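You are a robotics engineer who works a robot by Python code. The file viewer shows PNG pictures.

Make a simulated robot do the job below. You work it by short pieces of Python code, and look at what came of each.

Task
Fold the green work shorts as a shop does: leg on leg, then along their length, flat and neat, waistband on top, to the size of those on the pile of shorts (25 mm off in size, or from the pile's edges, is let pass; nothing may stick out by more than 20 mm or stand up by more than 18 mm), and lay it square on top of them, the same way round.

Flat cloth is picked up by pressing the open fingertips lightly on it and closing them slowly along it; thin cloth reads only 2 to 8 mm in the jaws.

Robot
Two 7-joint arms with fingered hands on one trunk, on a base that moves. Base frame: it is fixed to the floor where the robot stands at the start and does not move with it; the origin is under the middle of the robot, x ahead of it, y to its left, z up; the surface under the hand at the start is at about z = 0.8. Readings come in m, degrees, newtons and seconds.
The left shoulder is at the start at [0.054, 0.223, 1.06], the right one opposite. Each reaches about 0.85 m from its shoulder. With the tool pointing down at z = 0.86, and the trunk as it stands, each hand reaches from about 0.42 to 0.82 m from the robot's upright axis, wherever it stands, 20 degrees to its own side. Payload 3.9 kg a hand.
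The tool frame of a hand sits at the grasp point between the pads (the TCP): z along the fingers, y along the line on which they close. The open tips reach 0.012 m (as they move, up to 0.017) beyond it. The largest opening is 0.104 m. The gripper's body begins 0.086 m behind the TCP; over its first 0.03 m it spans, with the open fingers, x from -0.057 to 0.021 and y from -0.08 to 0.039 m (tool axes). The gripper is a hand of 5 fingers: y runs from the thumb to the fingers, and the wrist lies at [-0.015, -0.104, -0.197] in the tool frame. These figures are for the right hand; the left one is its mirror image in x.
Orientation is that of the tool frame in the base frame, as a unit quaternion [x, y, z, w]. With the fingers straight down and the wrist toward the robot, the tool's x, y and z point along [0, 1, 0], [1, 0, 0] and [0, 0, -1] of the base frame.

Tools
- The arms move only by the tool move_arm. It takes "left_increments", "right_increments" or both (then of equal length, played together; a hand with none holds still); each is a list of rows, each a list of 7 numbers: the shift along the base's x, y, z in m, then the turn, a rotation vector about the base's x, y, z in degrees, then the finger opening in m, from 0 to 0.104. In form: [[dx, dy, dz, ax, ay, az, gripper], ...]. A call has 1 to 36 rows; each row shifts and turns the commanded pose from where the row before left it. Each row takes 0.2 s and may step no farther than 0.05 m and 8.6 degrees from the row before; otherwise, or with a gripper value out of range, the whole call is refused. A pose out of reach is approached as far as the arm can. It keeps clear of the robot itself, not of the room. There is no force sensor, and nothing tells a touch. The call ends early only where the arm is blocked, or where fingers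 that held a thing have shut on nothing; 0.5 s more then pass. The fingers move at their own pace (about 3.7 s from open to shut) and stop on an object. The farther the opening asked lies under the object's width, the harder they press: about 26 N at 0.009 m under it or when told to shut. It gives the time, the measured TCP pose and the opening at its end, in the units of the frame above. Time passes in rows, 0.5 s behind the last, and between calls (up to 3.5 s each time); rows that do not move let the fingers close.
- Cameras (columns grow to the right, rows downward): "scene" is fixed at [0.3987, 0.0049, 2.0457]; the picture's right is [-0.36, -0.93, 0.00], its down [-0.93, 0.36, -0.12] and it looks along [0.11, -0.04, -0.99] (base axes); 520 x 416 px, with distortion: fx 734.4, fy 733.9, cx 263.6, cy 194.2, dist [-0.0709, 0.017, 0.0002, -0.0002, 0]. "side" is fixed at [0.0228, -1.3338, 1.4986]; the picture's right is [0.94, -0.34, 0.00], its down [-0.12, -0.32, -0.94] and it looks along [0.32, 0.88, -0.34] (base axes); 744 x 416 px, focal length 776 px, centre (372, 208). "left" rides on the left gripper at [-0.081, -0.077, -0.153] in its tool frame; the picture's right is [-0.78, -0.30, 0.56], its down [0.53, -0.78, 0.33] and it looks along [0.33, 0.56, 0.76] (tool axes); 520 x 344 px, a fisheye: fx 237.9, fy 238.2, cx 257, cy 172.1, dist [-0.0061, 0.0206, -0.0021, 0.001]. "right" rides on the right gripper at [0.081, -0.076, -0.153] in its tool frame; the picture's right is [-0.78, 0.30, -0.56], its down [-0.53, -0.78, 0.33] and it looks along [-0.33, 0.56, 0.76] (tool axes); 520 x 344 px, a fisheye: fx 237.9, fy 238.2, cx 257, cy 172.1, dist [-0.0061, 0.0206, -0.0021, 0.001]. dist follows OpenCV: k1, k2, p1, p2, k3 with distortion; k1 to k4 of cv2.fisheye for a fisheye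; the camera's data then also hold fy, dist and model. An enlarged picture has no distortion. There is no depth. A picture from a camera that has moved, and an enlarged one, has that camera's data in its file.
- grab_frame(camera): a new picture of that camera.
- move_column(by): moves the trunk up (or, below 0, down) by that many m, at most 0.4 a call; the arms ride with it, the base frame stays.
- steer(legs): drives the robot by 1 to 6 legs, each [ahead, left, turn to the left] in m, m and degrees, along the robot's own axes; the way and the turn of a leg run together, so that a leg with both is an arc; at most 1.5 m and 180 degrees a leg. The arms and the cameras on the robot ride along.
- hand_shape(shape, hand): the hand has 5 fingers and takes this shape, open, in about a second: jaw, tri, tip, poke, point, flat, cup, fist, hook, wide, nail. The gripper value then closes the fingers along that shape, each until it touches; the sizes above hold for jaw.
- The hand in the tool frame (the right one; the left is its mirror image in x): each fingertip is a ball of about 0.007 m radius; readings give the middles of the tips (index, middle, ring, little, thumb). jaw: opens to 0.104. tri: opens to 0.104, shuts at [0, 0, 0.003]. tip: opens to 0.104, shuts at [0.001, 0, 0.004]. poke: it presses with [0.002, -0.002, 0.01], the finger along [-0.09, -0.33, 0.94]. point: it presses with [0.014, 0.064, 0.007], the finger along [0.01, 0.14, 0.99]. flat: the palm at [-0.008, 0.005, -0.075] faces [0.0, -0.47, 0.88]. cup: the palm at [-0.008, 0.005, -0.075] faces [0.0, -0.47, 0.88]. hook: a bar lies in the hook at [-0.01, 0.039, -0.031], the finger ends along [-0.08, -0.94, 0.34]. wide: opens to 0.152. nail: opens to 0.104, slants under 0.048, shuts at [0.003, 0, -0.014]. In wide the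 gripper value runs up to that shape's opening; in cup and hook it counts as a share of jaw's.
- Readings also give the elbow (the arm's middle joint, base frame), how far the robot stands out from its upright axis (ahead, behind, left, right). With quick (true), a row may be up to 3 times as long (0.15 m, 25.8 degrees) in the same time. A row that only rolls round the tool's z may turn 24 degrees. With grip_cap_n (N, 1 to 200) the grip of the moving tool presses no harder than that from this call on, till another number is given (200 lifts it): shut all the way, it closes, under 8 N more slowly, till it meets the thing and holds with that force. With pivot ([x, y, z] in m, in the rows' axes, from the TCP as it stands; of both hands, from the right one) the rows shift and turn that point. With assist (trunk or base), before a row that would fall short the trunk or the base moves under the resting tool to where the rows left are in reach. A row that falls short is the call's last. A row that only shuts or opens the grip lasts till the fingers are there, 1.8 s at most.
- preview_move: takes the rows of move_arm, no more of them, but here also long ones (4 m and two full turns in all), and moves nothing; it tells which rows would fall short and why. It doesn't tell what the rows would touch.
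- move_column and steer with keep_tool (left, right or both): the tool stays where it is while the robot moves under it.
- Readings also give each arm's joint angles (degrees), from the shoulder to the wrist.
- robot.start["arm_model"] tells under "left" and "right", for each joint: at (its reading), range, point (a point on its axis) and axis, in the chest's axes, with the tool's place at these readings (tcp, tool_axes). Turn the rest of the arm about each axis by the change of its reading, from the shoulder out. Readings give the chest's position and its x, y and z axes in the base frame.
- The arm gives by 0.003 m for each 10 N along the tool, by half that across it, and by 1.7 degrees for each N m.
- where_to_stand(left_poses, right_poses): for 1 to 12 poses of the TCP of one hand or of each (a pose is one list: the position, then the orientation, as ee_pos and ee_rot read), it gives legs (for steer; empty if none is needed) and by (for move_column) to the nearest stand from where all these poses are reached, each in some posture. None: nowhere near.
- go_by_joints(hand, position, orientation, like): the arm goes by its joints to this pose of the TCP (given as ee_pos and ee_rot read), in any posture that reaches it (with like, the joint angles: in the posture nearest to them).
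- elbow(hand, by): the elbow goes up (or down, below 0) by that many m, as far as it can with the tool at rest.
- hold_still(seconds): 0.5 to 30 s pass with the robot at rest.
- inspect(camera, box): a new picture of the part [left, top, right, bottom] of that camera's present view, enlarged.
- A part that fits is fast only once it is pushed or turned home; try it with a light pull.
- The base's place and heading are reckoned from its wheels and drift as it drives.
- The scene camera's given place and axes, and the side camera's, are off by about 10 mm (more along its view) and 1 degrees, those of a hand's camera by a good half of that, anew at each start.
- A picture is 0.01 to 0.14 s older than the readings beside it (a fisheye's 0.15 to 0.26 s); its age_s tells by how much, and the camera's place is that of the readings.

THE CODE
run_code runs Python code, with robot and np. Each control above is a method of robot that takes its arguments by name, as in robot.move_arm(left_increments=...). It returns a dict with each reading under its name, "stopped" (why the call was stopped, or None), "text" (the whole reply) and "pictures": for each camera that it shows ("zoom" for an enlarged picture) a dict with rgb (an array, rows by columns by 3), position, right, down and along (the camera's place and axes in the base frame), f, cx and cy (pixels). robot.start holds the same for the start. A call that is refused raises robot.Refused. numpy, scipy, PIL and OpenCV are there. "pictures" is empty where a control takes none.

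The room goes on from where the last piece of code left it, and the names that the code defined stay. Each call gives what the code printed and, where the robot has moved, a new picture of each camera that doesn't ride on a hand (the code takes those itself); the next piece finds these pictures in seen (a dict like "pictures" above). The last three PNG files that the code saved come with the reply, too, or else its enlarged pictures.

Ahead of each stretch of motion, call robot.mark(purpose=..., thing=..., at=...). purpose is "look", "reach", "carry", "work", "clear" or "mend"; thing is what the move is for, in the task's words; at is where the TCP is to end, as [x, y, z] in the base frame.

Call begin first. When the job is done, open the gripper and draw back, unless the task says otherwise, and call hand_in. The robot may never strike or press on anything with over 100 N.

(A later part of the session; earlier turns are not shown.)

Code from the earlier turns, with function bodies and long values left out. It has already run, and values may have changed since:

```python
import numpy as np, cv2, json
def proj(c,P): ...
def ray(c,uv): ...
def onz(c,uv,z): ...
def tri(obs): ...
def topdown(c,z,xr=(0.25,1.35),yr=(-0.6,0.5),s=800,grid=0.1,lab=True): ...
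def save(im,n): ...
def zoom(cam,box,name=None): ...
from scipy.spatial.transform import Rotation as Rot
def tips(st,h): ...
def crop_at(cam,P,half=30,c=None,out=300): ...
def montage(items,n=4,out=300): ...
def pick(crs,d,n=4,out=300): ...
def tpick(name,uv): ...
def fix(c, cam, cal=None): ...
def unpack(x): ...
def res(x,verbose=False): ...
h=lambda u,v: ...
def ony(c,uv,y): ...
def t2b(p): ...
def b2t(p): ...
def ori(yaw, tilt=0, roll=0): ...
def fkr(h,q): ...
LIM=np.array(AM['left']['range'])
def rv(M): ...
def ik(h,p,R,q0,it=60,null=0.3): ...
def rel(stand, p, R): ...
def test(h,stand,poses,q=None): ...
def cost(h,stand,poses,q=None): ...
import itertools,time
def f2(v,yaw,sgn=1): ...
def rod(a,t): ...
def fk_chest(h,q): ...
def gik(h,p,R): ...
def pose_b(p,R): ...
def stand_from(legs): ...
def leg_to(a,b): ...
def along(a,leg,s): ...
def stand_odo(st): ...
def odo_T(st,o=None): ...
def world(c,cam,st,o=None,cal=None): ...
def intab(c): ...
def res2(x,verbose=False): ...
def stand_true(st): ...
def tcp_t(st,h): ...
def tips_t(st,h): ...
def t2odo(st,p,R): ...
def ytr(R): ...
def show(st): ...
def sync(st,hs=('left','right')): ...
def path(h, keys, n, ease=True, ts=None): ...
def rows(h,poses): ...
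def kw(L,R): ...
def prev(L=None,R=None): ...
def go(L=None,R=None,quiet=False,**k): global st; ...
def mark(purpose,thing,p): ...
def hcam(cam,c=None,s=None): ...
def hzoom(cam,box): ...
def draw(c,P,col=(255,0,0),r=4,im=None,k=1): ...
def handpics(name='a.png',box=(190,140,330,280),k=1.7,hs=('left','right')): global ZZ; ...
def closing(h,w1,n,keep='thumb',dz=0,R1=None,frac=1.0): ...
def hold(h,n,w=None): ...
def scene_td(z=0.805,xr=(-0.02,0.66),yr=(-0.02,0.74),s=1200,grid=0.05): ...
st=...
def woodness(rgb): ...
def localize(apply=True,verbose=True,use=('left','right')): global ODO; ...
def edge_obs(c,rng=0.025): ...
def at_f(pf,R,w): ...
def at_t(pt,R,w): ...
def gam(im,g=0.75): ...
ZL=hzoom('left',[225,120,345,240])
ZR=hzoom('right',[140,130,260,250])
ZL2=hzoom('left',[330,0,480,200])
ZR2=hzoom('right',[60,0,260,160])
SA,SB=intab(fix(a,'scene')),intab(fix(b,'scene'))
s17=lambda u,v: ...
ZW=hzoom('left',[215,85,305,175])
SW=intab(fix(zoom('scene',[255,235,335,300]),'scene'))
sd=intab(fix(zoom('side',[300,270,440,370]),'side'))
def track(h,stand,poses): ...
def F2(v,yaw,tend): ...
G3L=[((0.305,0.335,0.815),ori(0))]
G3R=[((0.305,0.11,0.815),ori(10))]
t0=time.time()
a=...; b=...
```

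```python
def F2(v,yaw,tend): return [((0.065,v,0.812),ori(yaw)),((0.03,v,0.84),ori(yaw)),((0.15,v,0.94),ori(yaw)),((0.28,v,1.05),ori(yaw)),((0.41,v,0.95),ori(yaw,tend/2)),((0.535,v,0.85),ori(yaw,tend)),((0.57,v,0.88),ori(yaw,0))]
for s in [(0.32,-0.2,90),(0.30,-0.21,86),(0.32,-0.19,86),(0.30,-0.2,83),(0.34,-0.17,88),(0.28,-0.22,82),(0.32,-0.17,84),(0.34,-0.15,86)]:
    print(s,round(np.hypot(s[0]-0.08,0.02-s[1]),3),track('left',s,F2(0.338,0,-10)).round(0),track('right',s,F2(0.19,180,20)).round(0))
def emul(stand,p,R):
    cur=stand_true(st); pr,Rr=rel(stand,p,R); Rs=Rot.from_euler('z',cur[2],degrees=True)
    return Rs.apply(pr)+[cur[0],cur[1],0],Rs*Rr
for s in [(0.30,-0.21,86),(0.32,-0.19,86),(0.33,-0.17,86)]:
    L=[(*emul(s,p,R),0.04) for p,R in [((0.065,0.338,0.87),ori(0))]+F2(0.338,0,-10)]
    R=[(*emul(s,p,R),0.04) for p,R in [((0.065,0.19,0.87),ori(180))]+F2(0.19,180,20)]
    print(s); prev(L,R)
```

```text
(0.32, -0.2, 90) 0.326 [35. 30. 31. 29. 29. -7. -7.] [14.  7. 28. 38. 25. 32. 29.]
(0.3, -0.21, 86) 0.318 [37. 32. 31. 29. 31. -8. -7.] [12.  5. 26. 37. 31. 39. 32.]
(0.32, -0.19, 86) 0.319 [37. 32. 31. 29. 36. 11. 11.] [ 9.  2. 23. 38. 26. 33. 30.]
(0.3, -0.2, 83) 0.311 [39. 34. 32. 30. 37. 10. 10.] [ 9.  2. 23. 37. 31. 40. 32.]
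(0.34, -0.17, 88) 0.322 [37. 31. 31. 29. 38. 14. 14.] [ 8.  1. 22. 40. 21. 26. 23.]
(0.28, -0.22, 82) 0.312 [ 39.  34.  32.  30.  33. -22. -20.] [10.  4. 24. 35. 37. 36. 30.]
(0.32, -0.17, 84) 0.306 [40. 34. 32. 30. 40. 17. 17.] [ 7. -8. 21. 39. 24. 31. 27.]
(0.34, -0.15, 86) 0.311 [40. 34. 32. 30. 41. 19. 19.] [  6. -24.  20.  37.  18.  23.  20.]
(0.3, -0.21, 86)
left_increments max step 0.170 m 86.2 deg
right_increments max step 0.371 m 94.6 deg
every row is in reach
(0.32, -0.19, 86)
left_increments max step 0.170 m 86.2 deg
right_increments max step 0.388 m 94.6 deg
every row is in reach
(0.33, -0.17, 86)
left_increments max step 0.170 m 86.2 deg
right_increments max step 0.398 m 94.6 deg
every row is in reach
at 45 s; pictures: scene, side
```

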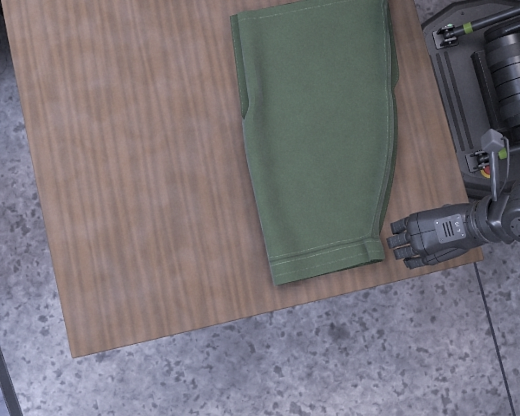

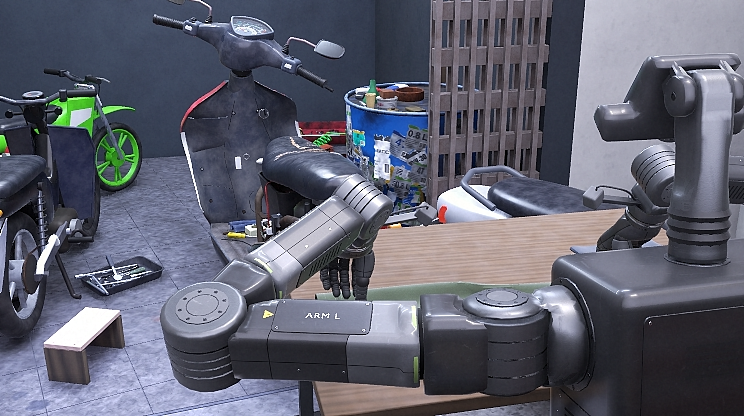

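```python
mark('reach','green work shorts, waistband',(0.06,0.338,0.813))
st=robot.steer(legs=[leg_to(stand_true(st),np.array([0.31,-0.20,86]))]); show(st); localize()
L=path('left',[((0.056,0.335,0.895),ori(20,4),0.046),((0.060,0.338,0.852),ori(0,8),0.046)],16,ts=[0,0.75,1])
R=path('right',[((0.14,0.18,0.905),ori(162,-6),0.043),((0.0585,0.19,0.852),ori(180,-6.5),0.043)],16,ts=[0,0.72,1])
if prev(L,R):
    go(L,R)
    G={k:hcam(k) for k in('left','right')}
    save(np.hstack([cv2.resize(G[k]['rgb'],None,fx=1.7,fy=1.7) for k in G]),'a.png')
    save(np.hstack([topdown(G[k],0.808,(-0.03,0.2),(0.1,0.42),2600,0.02) for k in G]),'b.png')
```

```text
t 47.1 stopped None stand [ 0.312 -0.193 85.543] chest z 1.0658
  left [0.0394 0.2813 0.9243] [85.9 -0.1 -0.1] w 0.0393 q [91.7, 77.0, -68.6, 127.3, 69.0, -78.6, 50.8]
     tips [[0.0473, 0.3076, 0.9202], [0.0303, 0.3089, 0.9201], [0.0136, 0.3118, 0.9242], [-0.0013, 0.3133, 0.9359], [0.0373, 0.2546, 0.9214]]
  right [0.4414 0.16   0.9308] [ 85.7 -14.    0.1] w 0.039 q [105.8, 39.6, -77.0, 133.2, 82.6, -100.1, 91.6]
     tips [[0.4377, 0.1851, 0.9204], [0.4541, 0.1846, 0.9203], [0.4701, 0.1844, 0.9246], [0.4859, 0.188, 0.9355], [0.4401, 0.1324, 0.9349]]
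   left edge 0 39 res mm -0.0 +- 1.3
   left edge 1 6 res mm 1.5 +- 2.7
   right edge 1 1 res mm -0.6 +- 0.0
   right edge 2 1 res mm -7.1 +- 0.0
   right edge 3 11 res mm -0.1 +- 0.5
stand [ 0.3121 -0.1934 85.5429] -> [ 0.3104 -0.1951 85.6264]
left_increments max step 0.011 m 7.1 deg
right_increments max step 0.032 m 8.5 deg
every row is in reach
t 50.7 stopped None stand [ 0.31  -0.195 85.626] chest z 1.0653
  left [0.061  0.3367 0.8524] [0.1 8.5 0.2] w 0.0454 q [78.9, 60.3, -64.9, 82.2, 120.8, -77.8, -68.9]
     tips [[0.0913, 0.3306, 0.8519], [0.0913, 0.3475, 0.8536], [0.09, 0.3643, 0.8568], [0.0908, 0.3797, 0.8695], [0.0305, 0.337, 0.8451]]
  right [0.0588 0.1892 0.8524] [-179.9   -6.8    0. ] w 0.0431 q [96.5, -17.7, -86.9, 71.5, 89.5, -62.6, -5.9]
     tips [[0.0303, 0.183, 0.8443], [0.0309, 0.2001, 0.8458], [0.0294, 0.2161, 0.8486], [0.0258, 0.2314, 0.8605], [0.0885, 0.1885, 0.8523]]
at 51 s; pictures: scene, side, a.png, b.png
```

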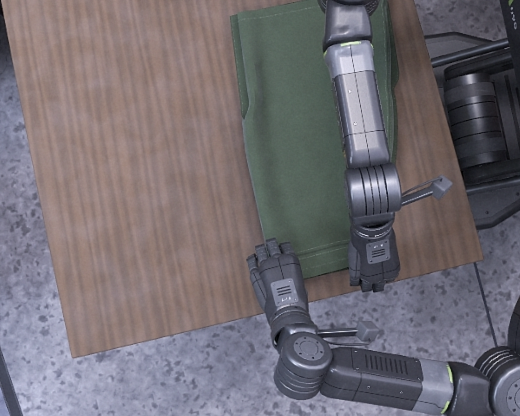

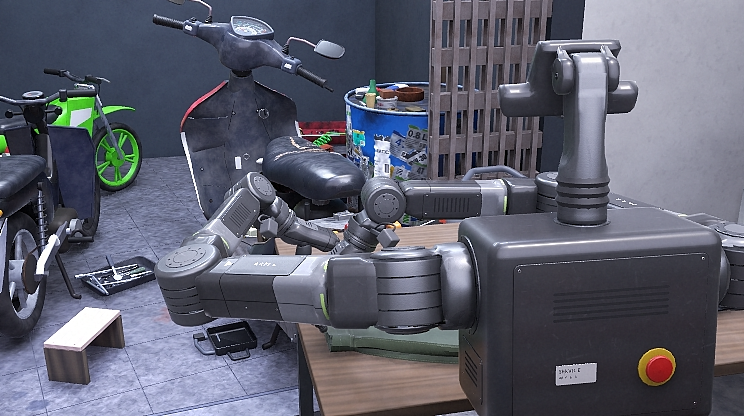

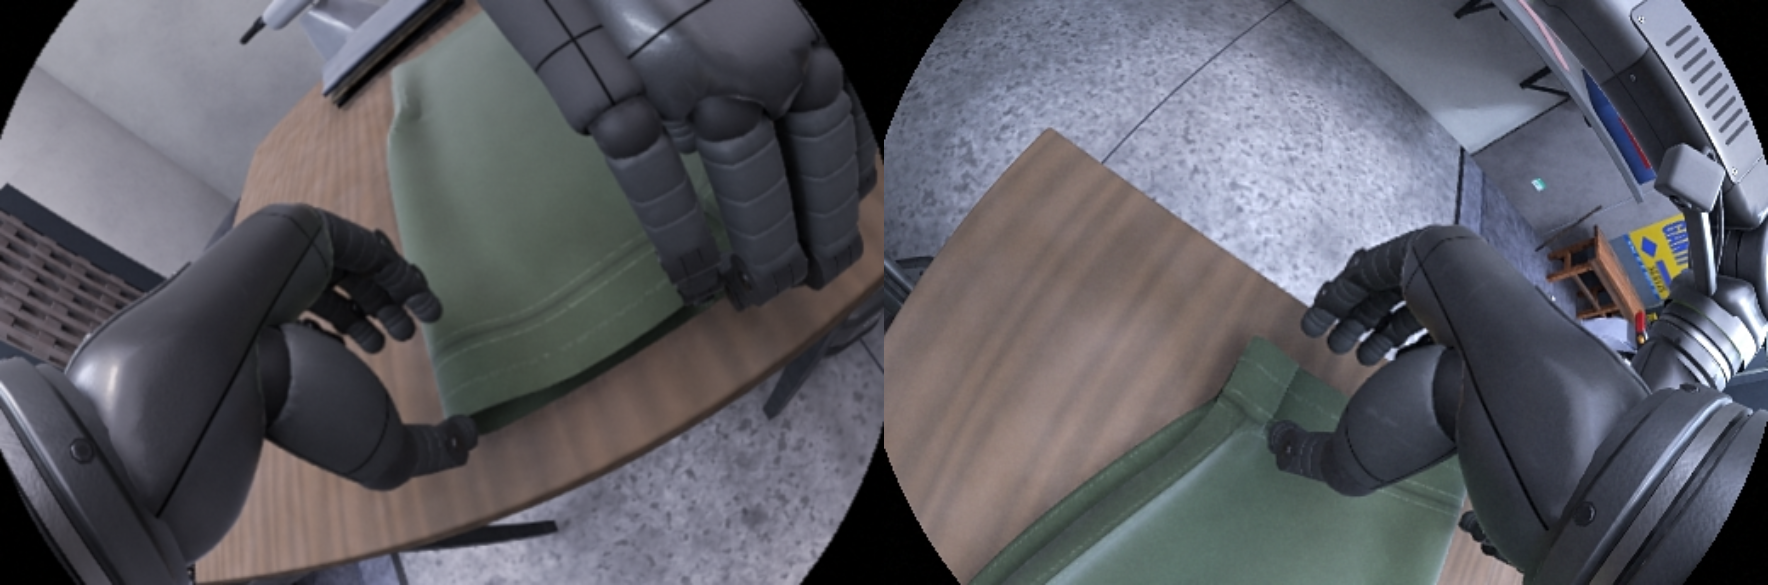

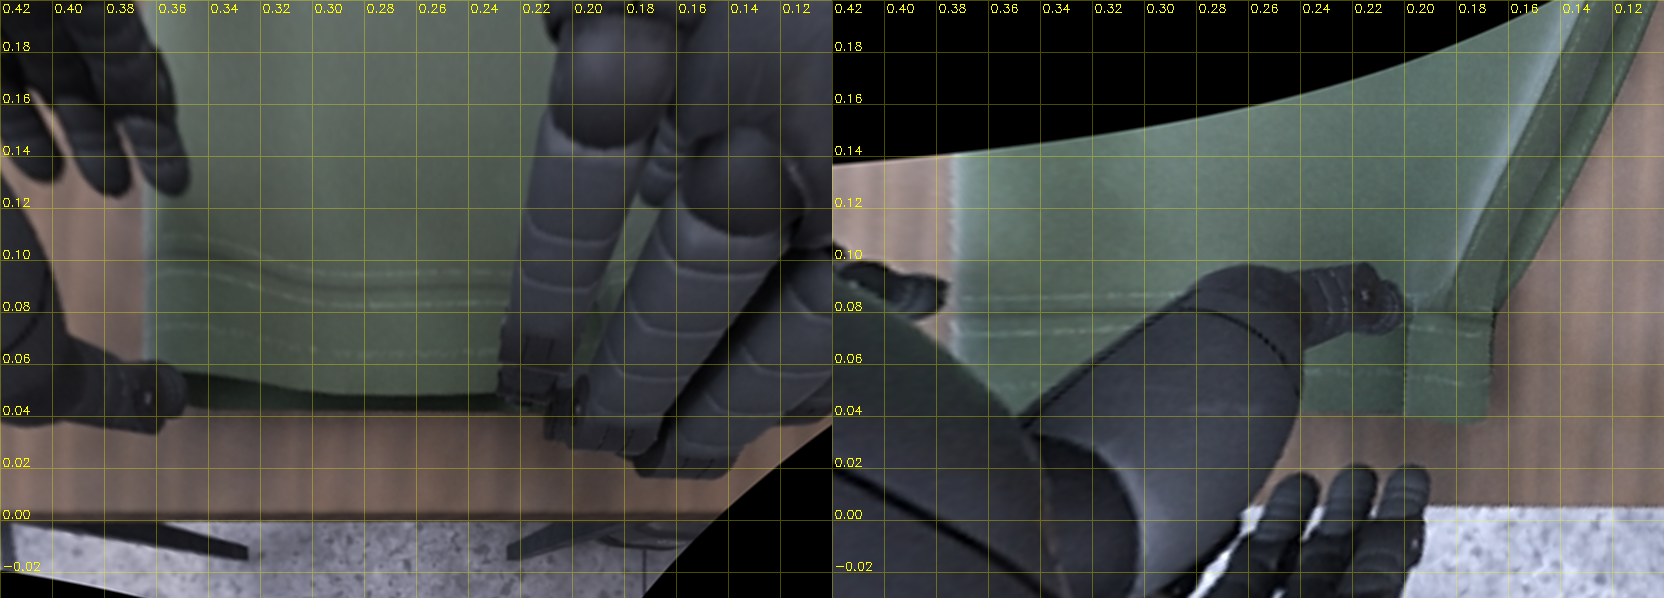

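```python
L=path('left',[((0.0595,0.339,0.8128),ori(0,8),0.046)],5); R=path('right',[((0.0585,0.190,0.8128),ori(180,-6.5),0.043)],5)
go(L,R); handpics('a.png',box=(180,120,360,300))
```

```text
t 52.4 stopped None stand [ 0.31  -0.195 85.626] chest z 1.0655
  left [0.0598 0.3378 0.817 ] [-0.1  8.   0.1] w 0.0458 q [75.1, 59.2, -65.1, 80.3, 119.8, -75.8, -72.5]
     tips [[0.0901, 0.3316, 0.8163], [0.0901, 0.3484, 0.818], [0.089, 0.3653, 0.8212], [0.0899, 0.3807, 0.8338], [0.0292, 0.3383, 0.8099]]
  right [0.058  0.1886 0.815 ] [180.   -6.4   0. ] w 0.0433 q [92.4, -17.8, -89.6, 70.9, 86.6, -59.6, -6.5]
     tips [[0.0307, 0.1823, 0.8084], [0.03, 0.1996, 0.8085], [0.0286, 0.2156, 0.8114], [0.0252, 0.231, 0.8232], [0.0877, 0.1879, 0.8147]]
at 52 s; pictures: scene, side, a.png
```

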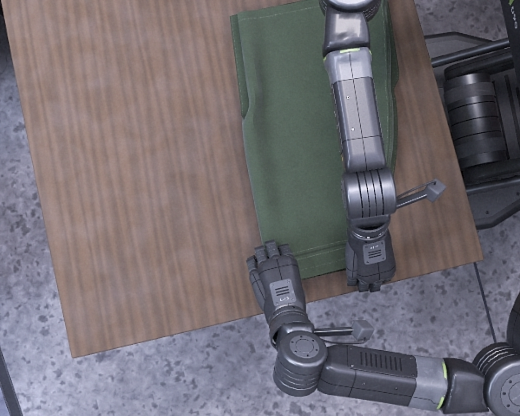

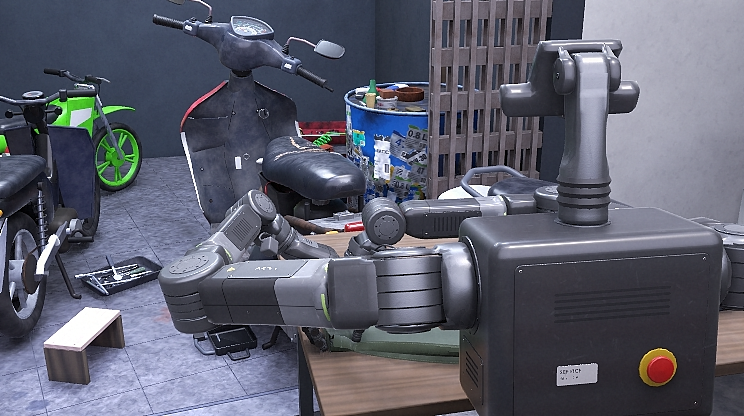

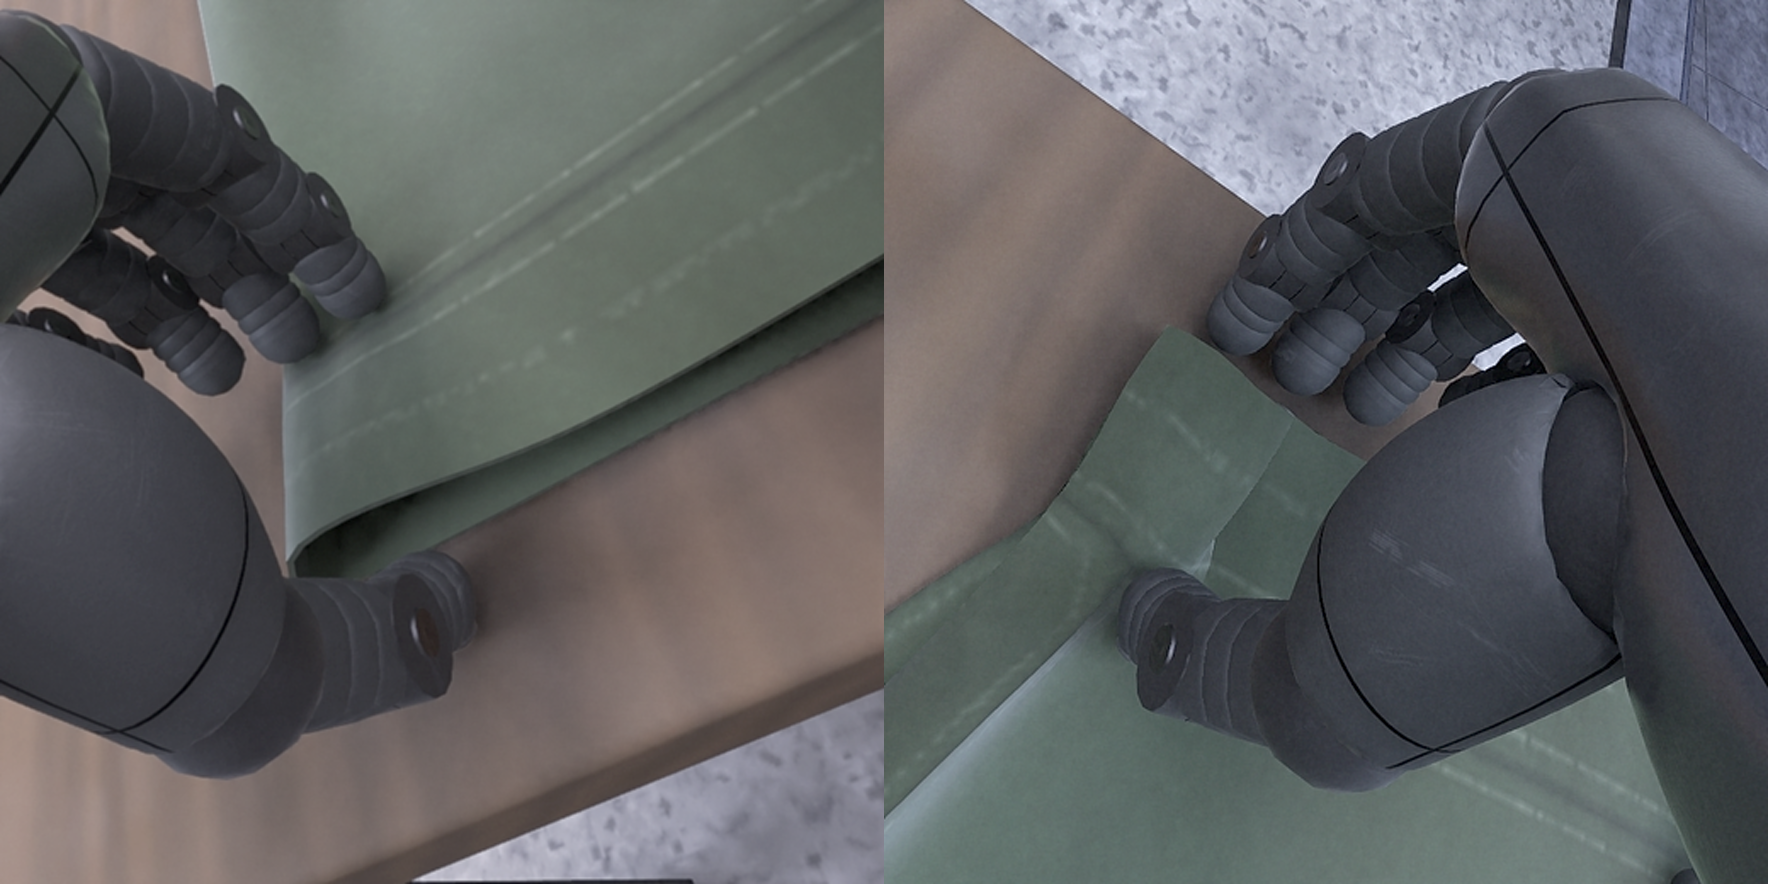

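```python
mark('work','green work shorts, waistband',(0.078,0.338,0.815))
def close_seq(h,anchor,kind,yaw,t0,t1,w0,n,lead=0.6):
    out=[]; f=at_f if kind=='fingers' else at_t
    for i in range(1,n+1):
        w=max(w0*(1-i/n),0); wl=max(w0*(1-(i+lead)/n),0.005); p,R,_=f(anchor,ori(yaw,t0+(t1-t0)*i/n),wl); out.append((p,R,w))
    return out
L=close_seq('left',(0.0895,0.339,0.8128),'fingers',0,5,10,0.046,9); R=close_seq('right',(0.0875,0.190,0.8128),'thumb',180,-6.5,-11,0.043,9)
L+=[L[-1]]*2; R+=[R[-1]]*2
if prev(L,R):
    go(L,R,grip_cap_n=16); handpics('a.png',box=(180,120,360,300))
```

```text
left_increments max step 0.003 m 2.4 deg
right_increments max step 0.003 m 0.5 deg
every row is in reach
t 55.0 stopped None stand [ 0.31  -0.195 85.626] chest z 1.0657
  left [0.0791 0.3377 0.8171] [ 0.  10.3  0. ] w 0.0095 q [75.4, 58.5, -66.6, 81.4, 121.7, -73.2, -72.0]
     tips [[0.0916, 0.3327, 0.8157], [0.089, 0.3489, 0.8158], [0.0859, 0.3659, 0.8188], [0.0856, 0.3811, 0.8307], [0.0765, 0.3364, 0.8157]]
  right [0.0756 0.1889 0.8156] [-1.799e+02 -1.080e+01  1.000e-01] w 0.0143 q [94.5, -17.4, -90.8, 71.4, 88.5, -62.9, -6.0]
     tips [[0.0654, 0.183, 0.81], [0.0612, 0.2, 0.8086], [0.067, 0.2175, 0.8142], [0.0617, 0.2325, 0.8252], [0.0817, 0.1875, 0.8172]]
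at 55 s; pictures: scene, side, a.png
```

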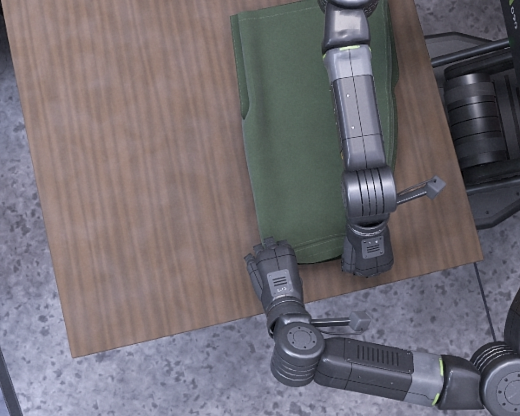

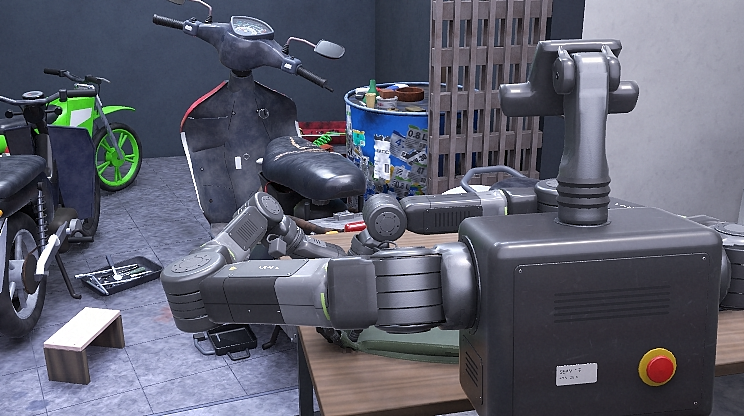

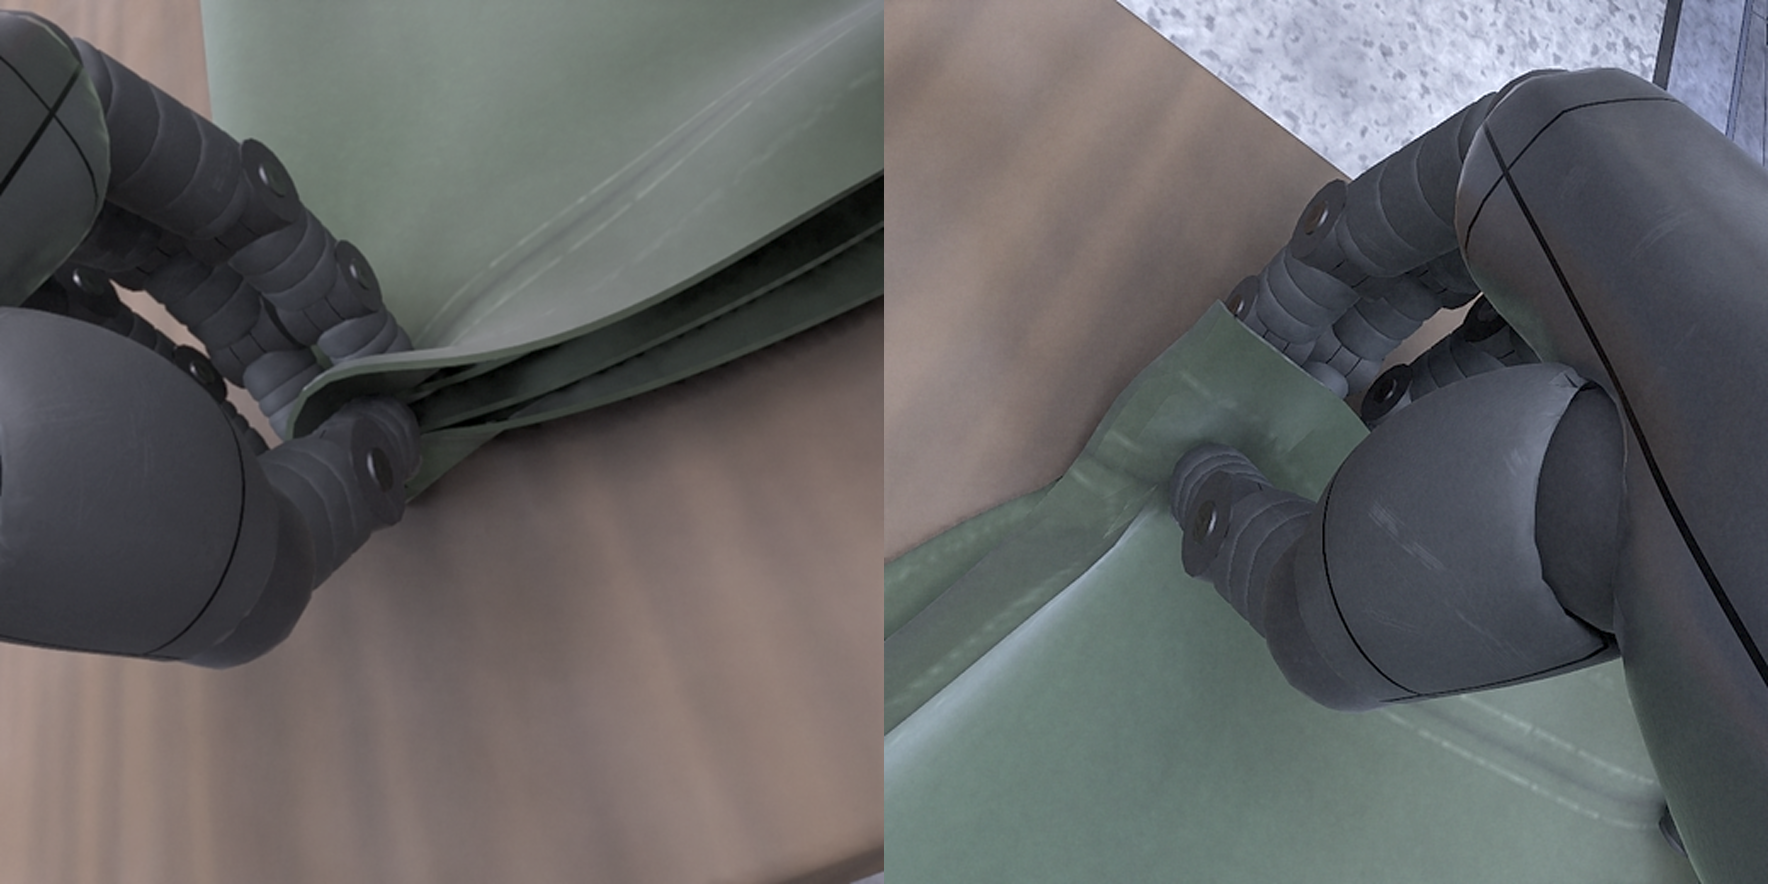

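```python
L=path('left',[((0.062,0.338,0.835),ori(0,4),0),((0.043,0.338,0.862),ori(0,0),0)],6); R=path('right',[((0.060,0.190,0.835),ori(180,-3),0),((0.041,0.190,0.862),ori(180,2),0)],6)
if prev(L,R):
    go(L,R); handpics('a.png',box=(170,80,400,310)); save(scene_td(xr=(-0.06,0.58),yr=(-0.02,0.46),s=1500),'b.png')
    sd=intab(fix(zoom('side',[280,290,470,400]),'side')); save(cv2.resize(gam(sd['rgb']),None,fx=1.5,fy=1.5),'c.png')
```

```text
left_increments max step 0.013 m 2.5 deg
right_increments max step 0.013 m 3.3 deg
every row is in reach
t 57.2 stopped None stand [ 0.31  -0.195 85.626] chest z 1.0656
  left [0.0437 0.3371 0.8626] [-0.1  0.2  0. ] w 0.0061 q [83.6, 59.8, -67.0, 82.9, 114.5, -82.3, -64.8]
     tips [[0.0555, 0.3323, 0.8586], [0.0525, 0.3474, 0.8595], [0.0492, 0.3652, 0.8625], [0.0502, 0.3798, 0.8743], [0.0409, 0.3358, 0.8617]]
  right [0.041  0.1893 0.8622] [-179.8    2.2    0.3] w 0.0046 q [93.4, -15.5, -84.6, 74.4, 87.0, -56.0, -6.1]
     tips [[0.0311, 0.1839, 0.8586], [0.0316, 0.1998, 0.8589], [0.0375, 0.2177, 0.8614], [0.0351, 0.2313, 0.8734], [0.0453, 0.1895, 0.8612]]
at 57 s; pictures: scene, side, a.png, b.png, c.png
```

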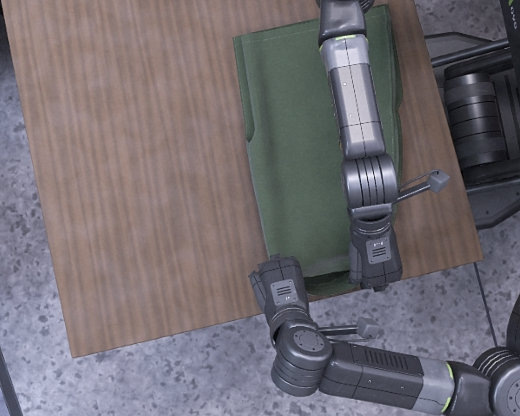

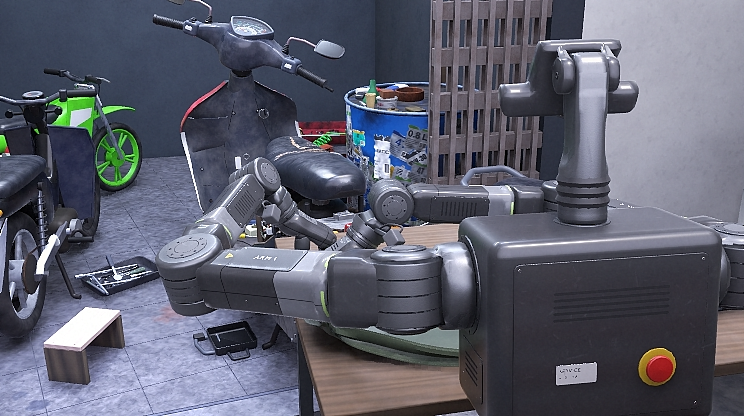

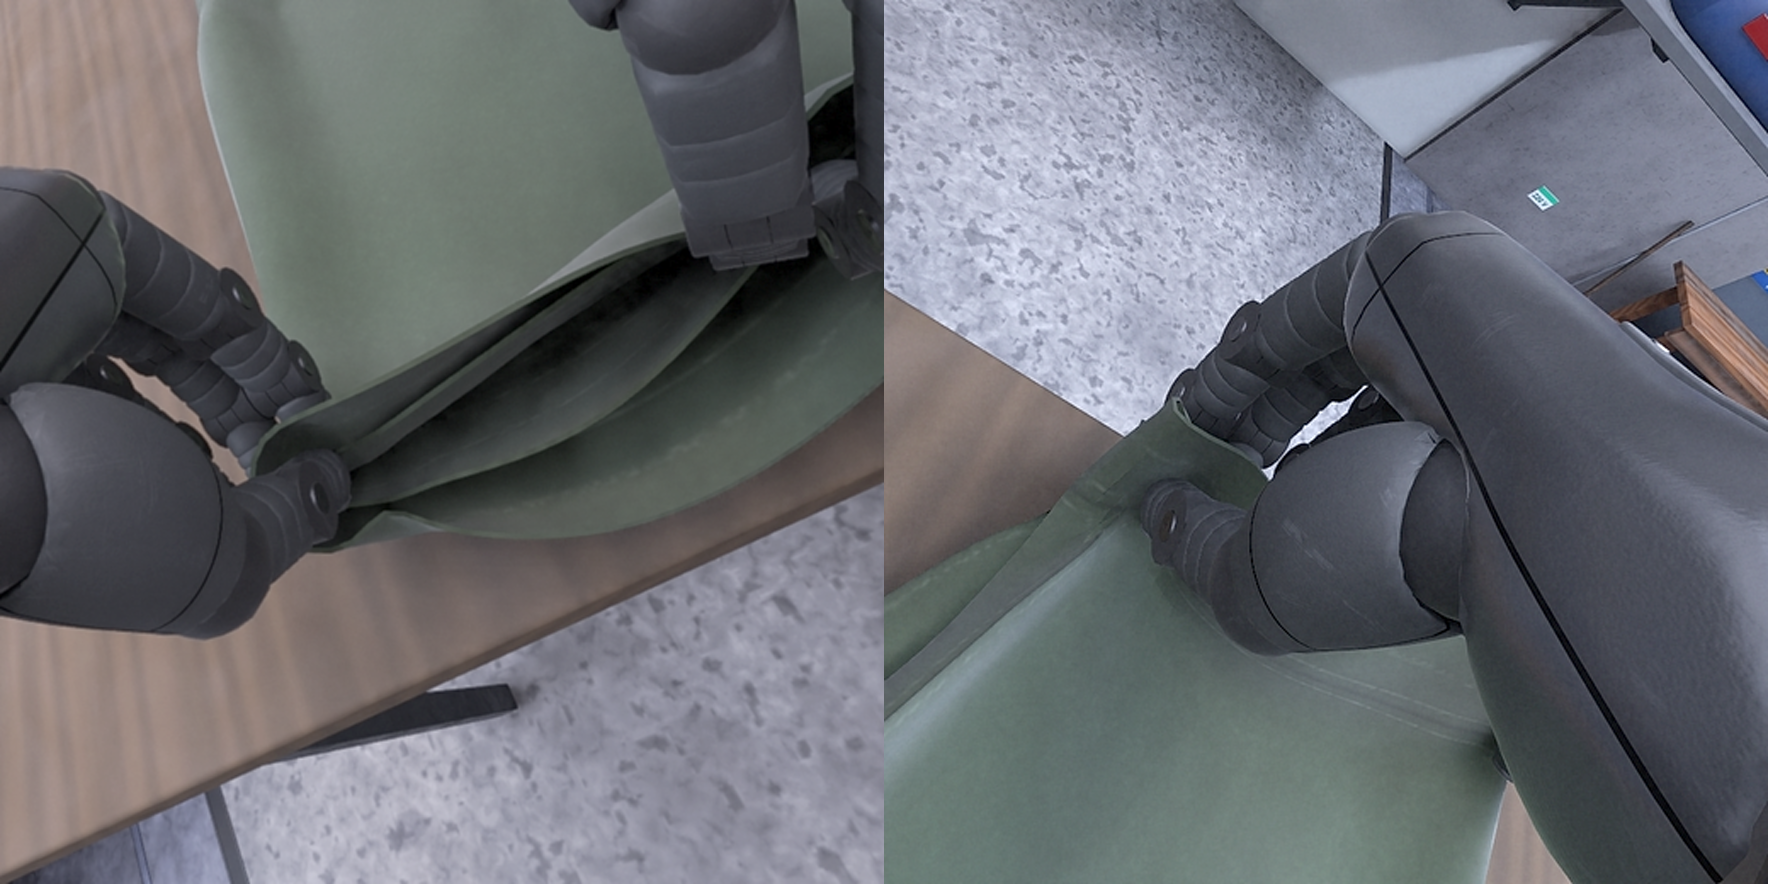

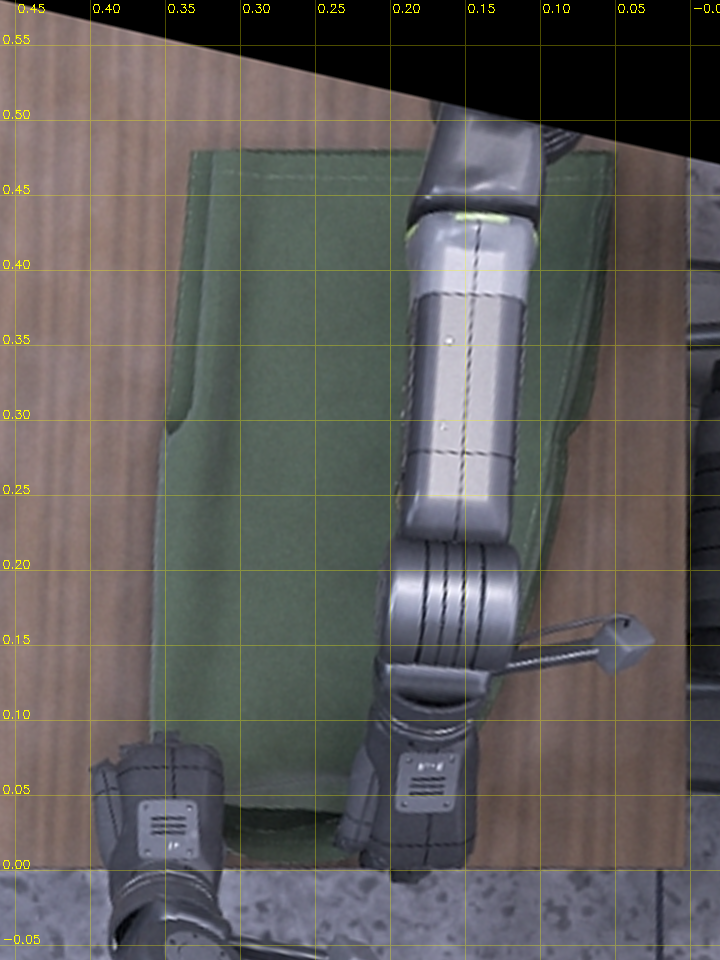

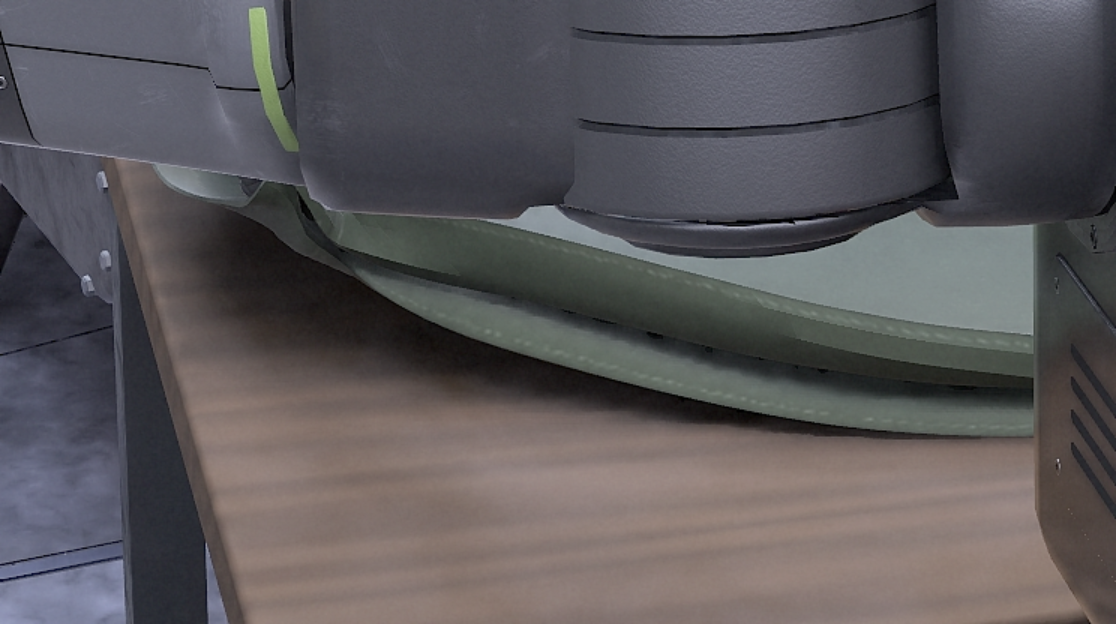

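```python
mark('work','green work shorts, waistband over onto the legs',(0.52,0.338,0.845))
def keys(v,yaw,te): return [((0.16,v,0.95),ori(yaw),0),((0.255,v,1.032),ori(yaw),0),((0.305,v,1.035),ori(yaw,te*0.2),0),((0.40,v,0.955),ori(yaw,te*0.6),0),((0.503,v,0.858),ori(yaw,te),0)]
L=path('left',keys(0.339,0,-12),26); R=path('right',keys(0.189,180,25),26)
if prev(L,R):
    go(L,R)
    G={k:hcam(k) for k in('left','right')}
    save(np.hstack([cv2.resize(G[k]['rgb'],None,fx=1.7,fy=1.7) for k in G]),'a.png'); save(scene_td(z=0.815,xr=(0.15,0.6),yr=(-0.02,0.46),s=1700),'b.png')
```

```text
left_increments max step 0.032 m 1.3 deg
right_increments max step 0.034 m 2.6 deg
every row is in reach
t 63.6 stopped None stand [ 0.31  -0.195 85.626] chest z 1.0659
  left [0.504  0.3382 0.8584] [ -0.1 -11.9   0.2] w 0.0061 q [98.9, -8.5, -86.5, 48.9, 100.1, -70.5, -30.4]
     tips [[0.5147, 0.3334, 0.852], [0.5119, 0.3485, 0.8536], [0.5093, 0.3663, 0.8573], [0.5127, 0.3808, 0.8686], [0.501, 0.3369, 0.8581]]
  right [0.5038 0.1883 0.8573] [179.9  25.2   0.3] w 0.0032 q [60.6, 65.8, -55.4, 110.3, 131.1, -61.7, -67.8]
     tips [[0.4929, 0.1814, 0.8577], [0.4943, 0.1992, 0.8574], [0.5005, 0.2167, 0.8579], [0.5045, 0.23, 0.8703], [0.5071, 0.1872, 0.8552]]
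at 64 s; pictures: scene, side, a.png, b.png
```

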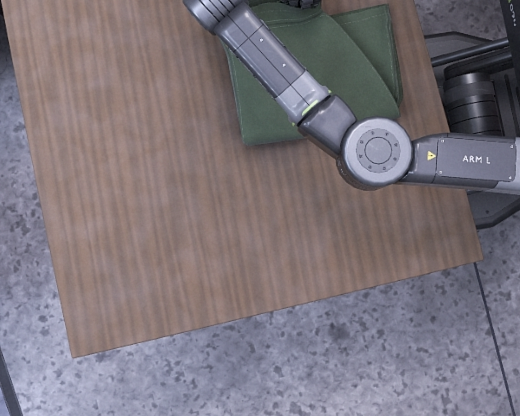

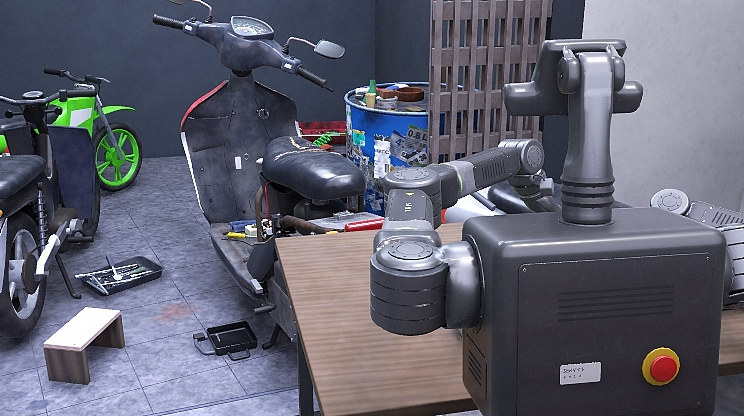

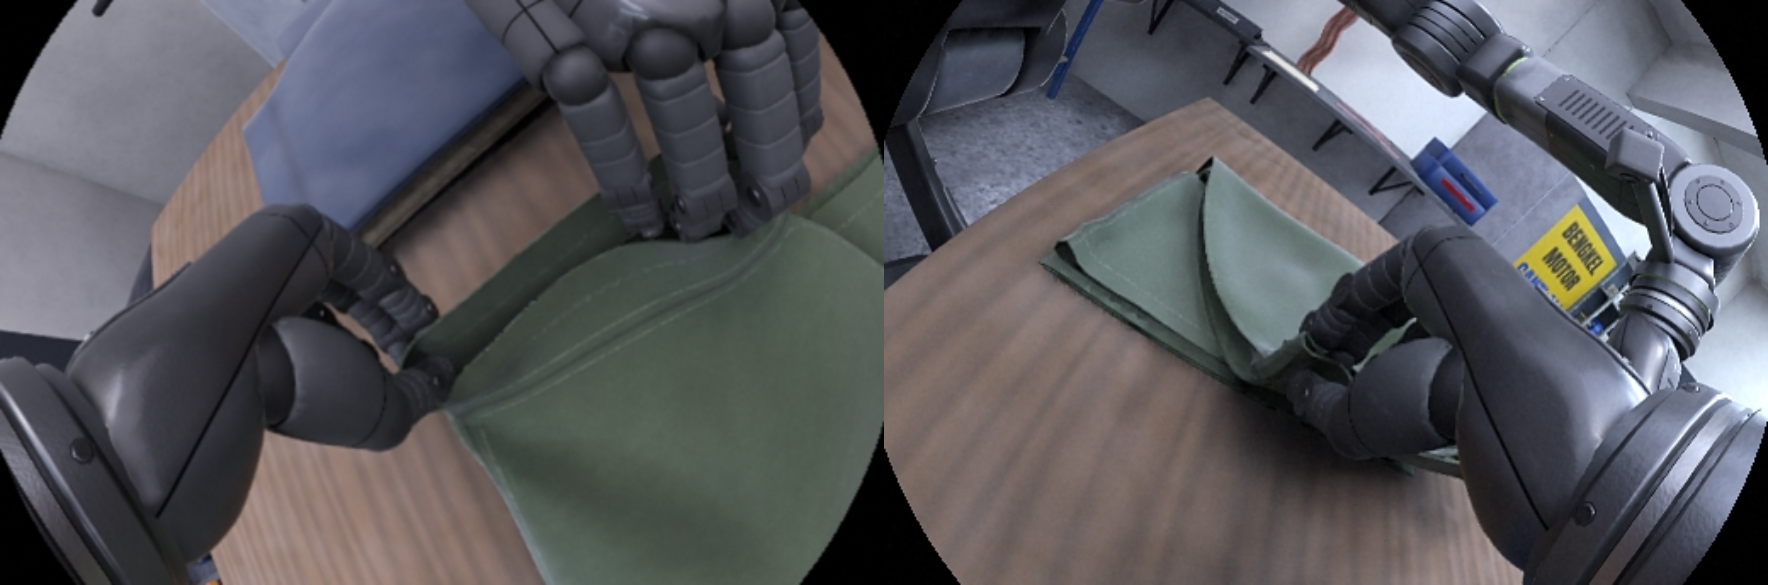

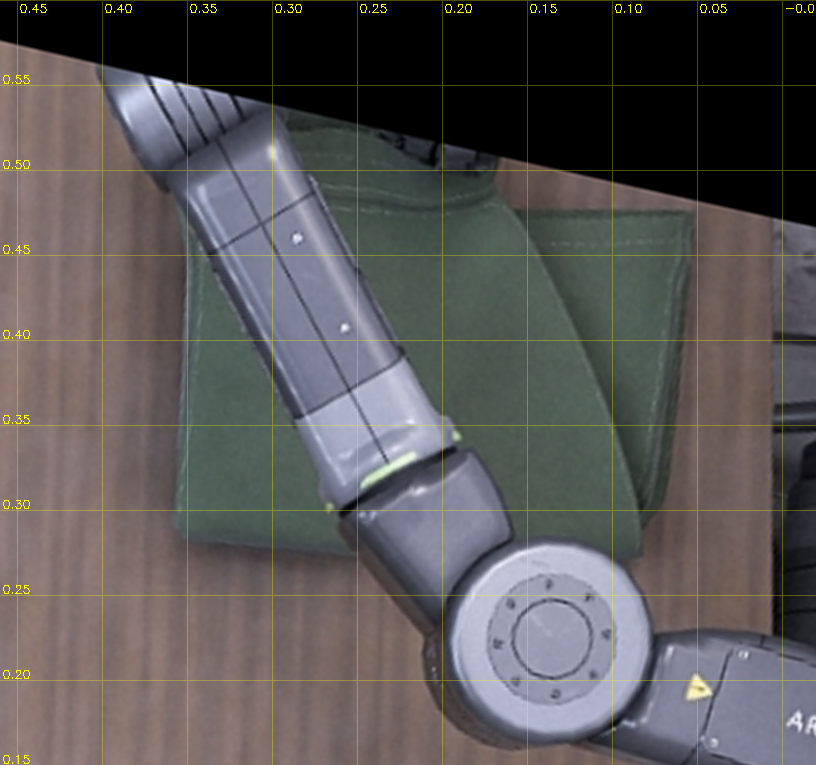

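```python
ZR=hzoom('right',[80,80,230,230]); ZL=hzoom('left',[240,90,480,330])
save(np.hstack([cv2.resize(gam(z['rgb']),None,fx=1.7,fy=1.7,interpolation=cv2.INTER_CUBIC) for z in (ZL,ZR)]),'a.png')
SA=intab(fix(zoom('scene',[215,0,415,160]),'scene')); save(cv2.resize(gam(SA['rgb']),None,fx=2.4,fy=2.4,interpolation=cv2.INTER_CUBIC),'b.png')
```

```text
at 64 s; pictures: a.png, b.png
```

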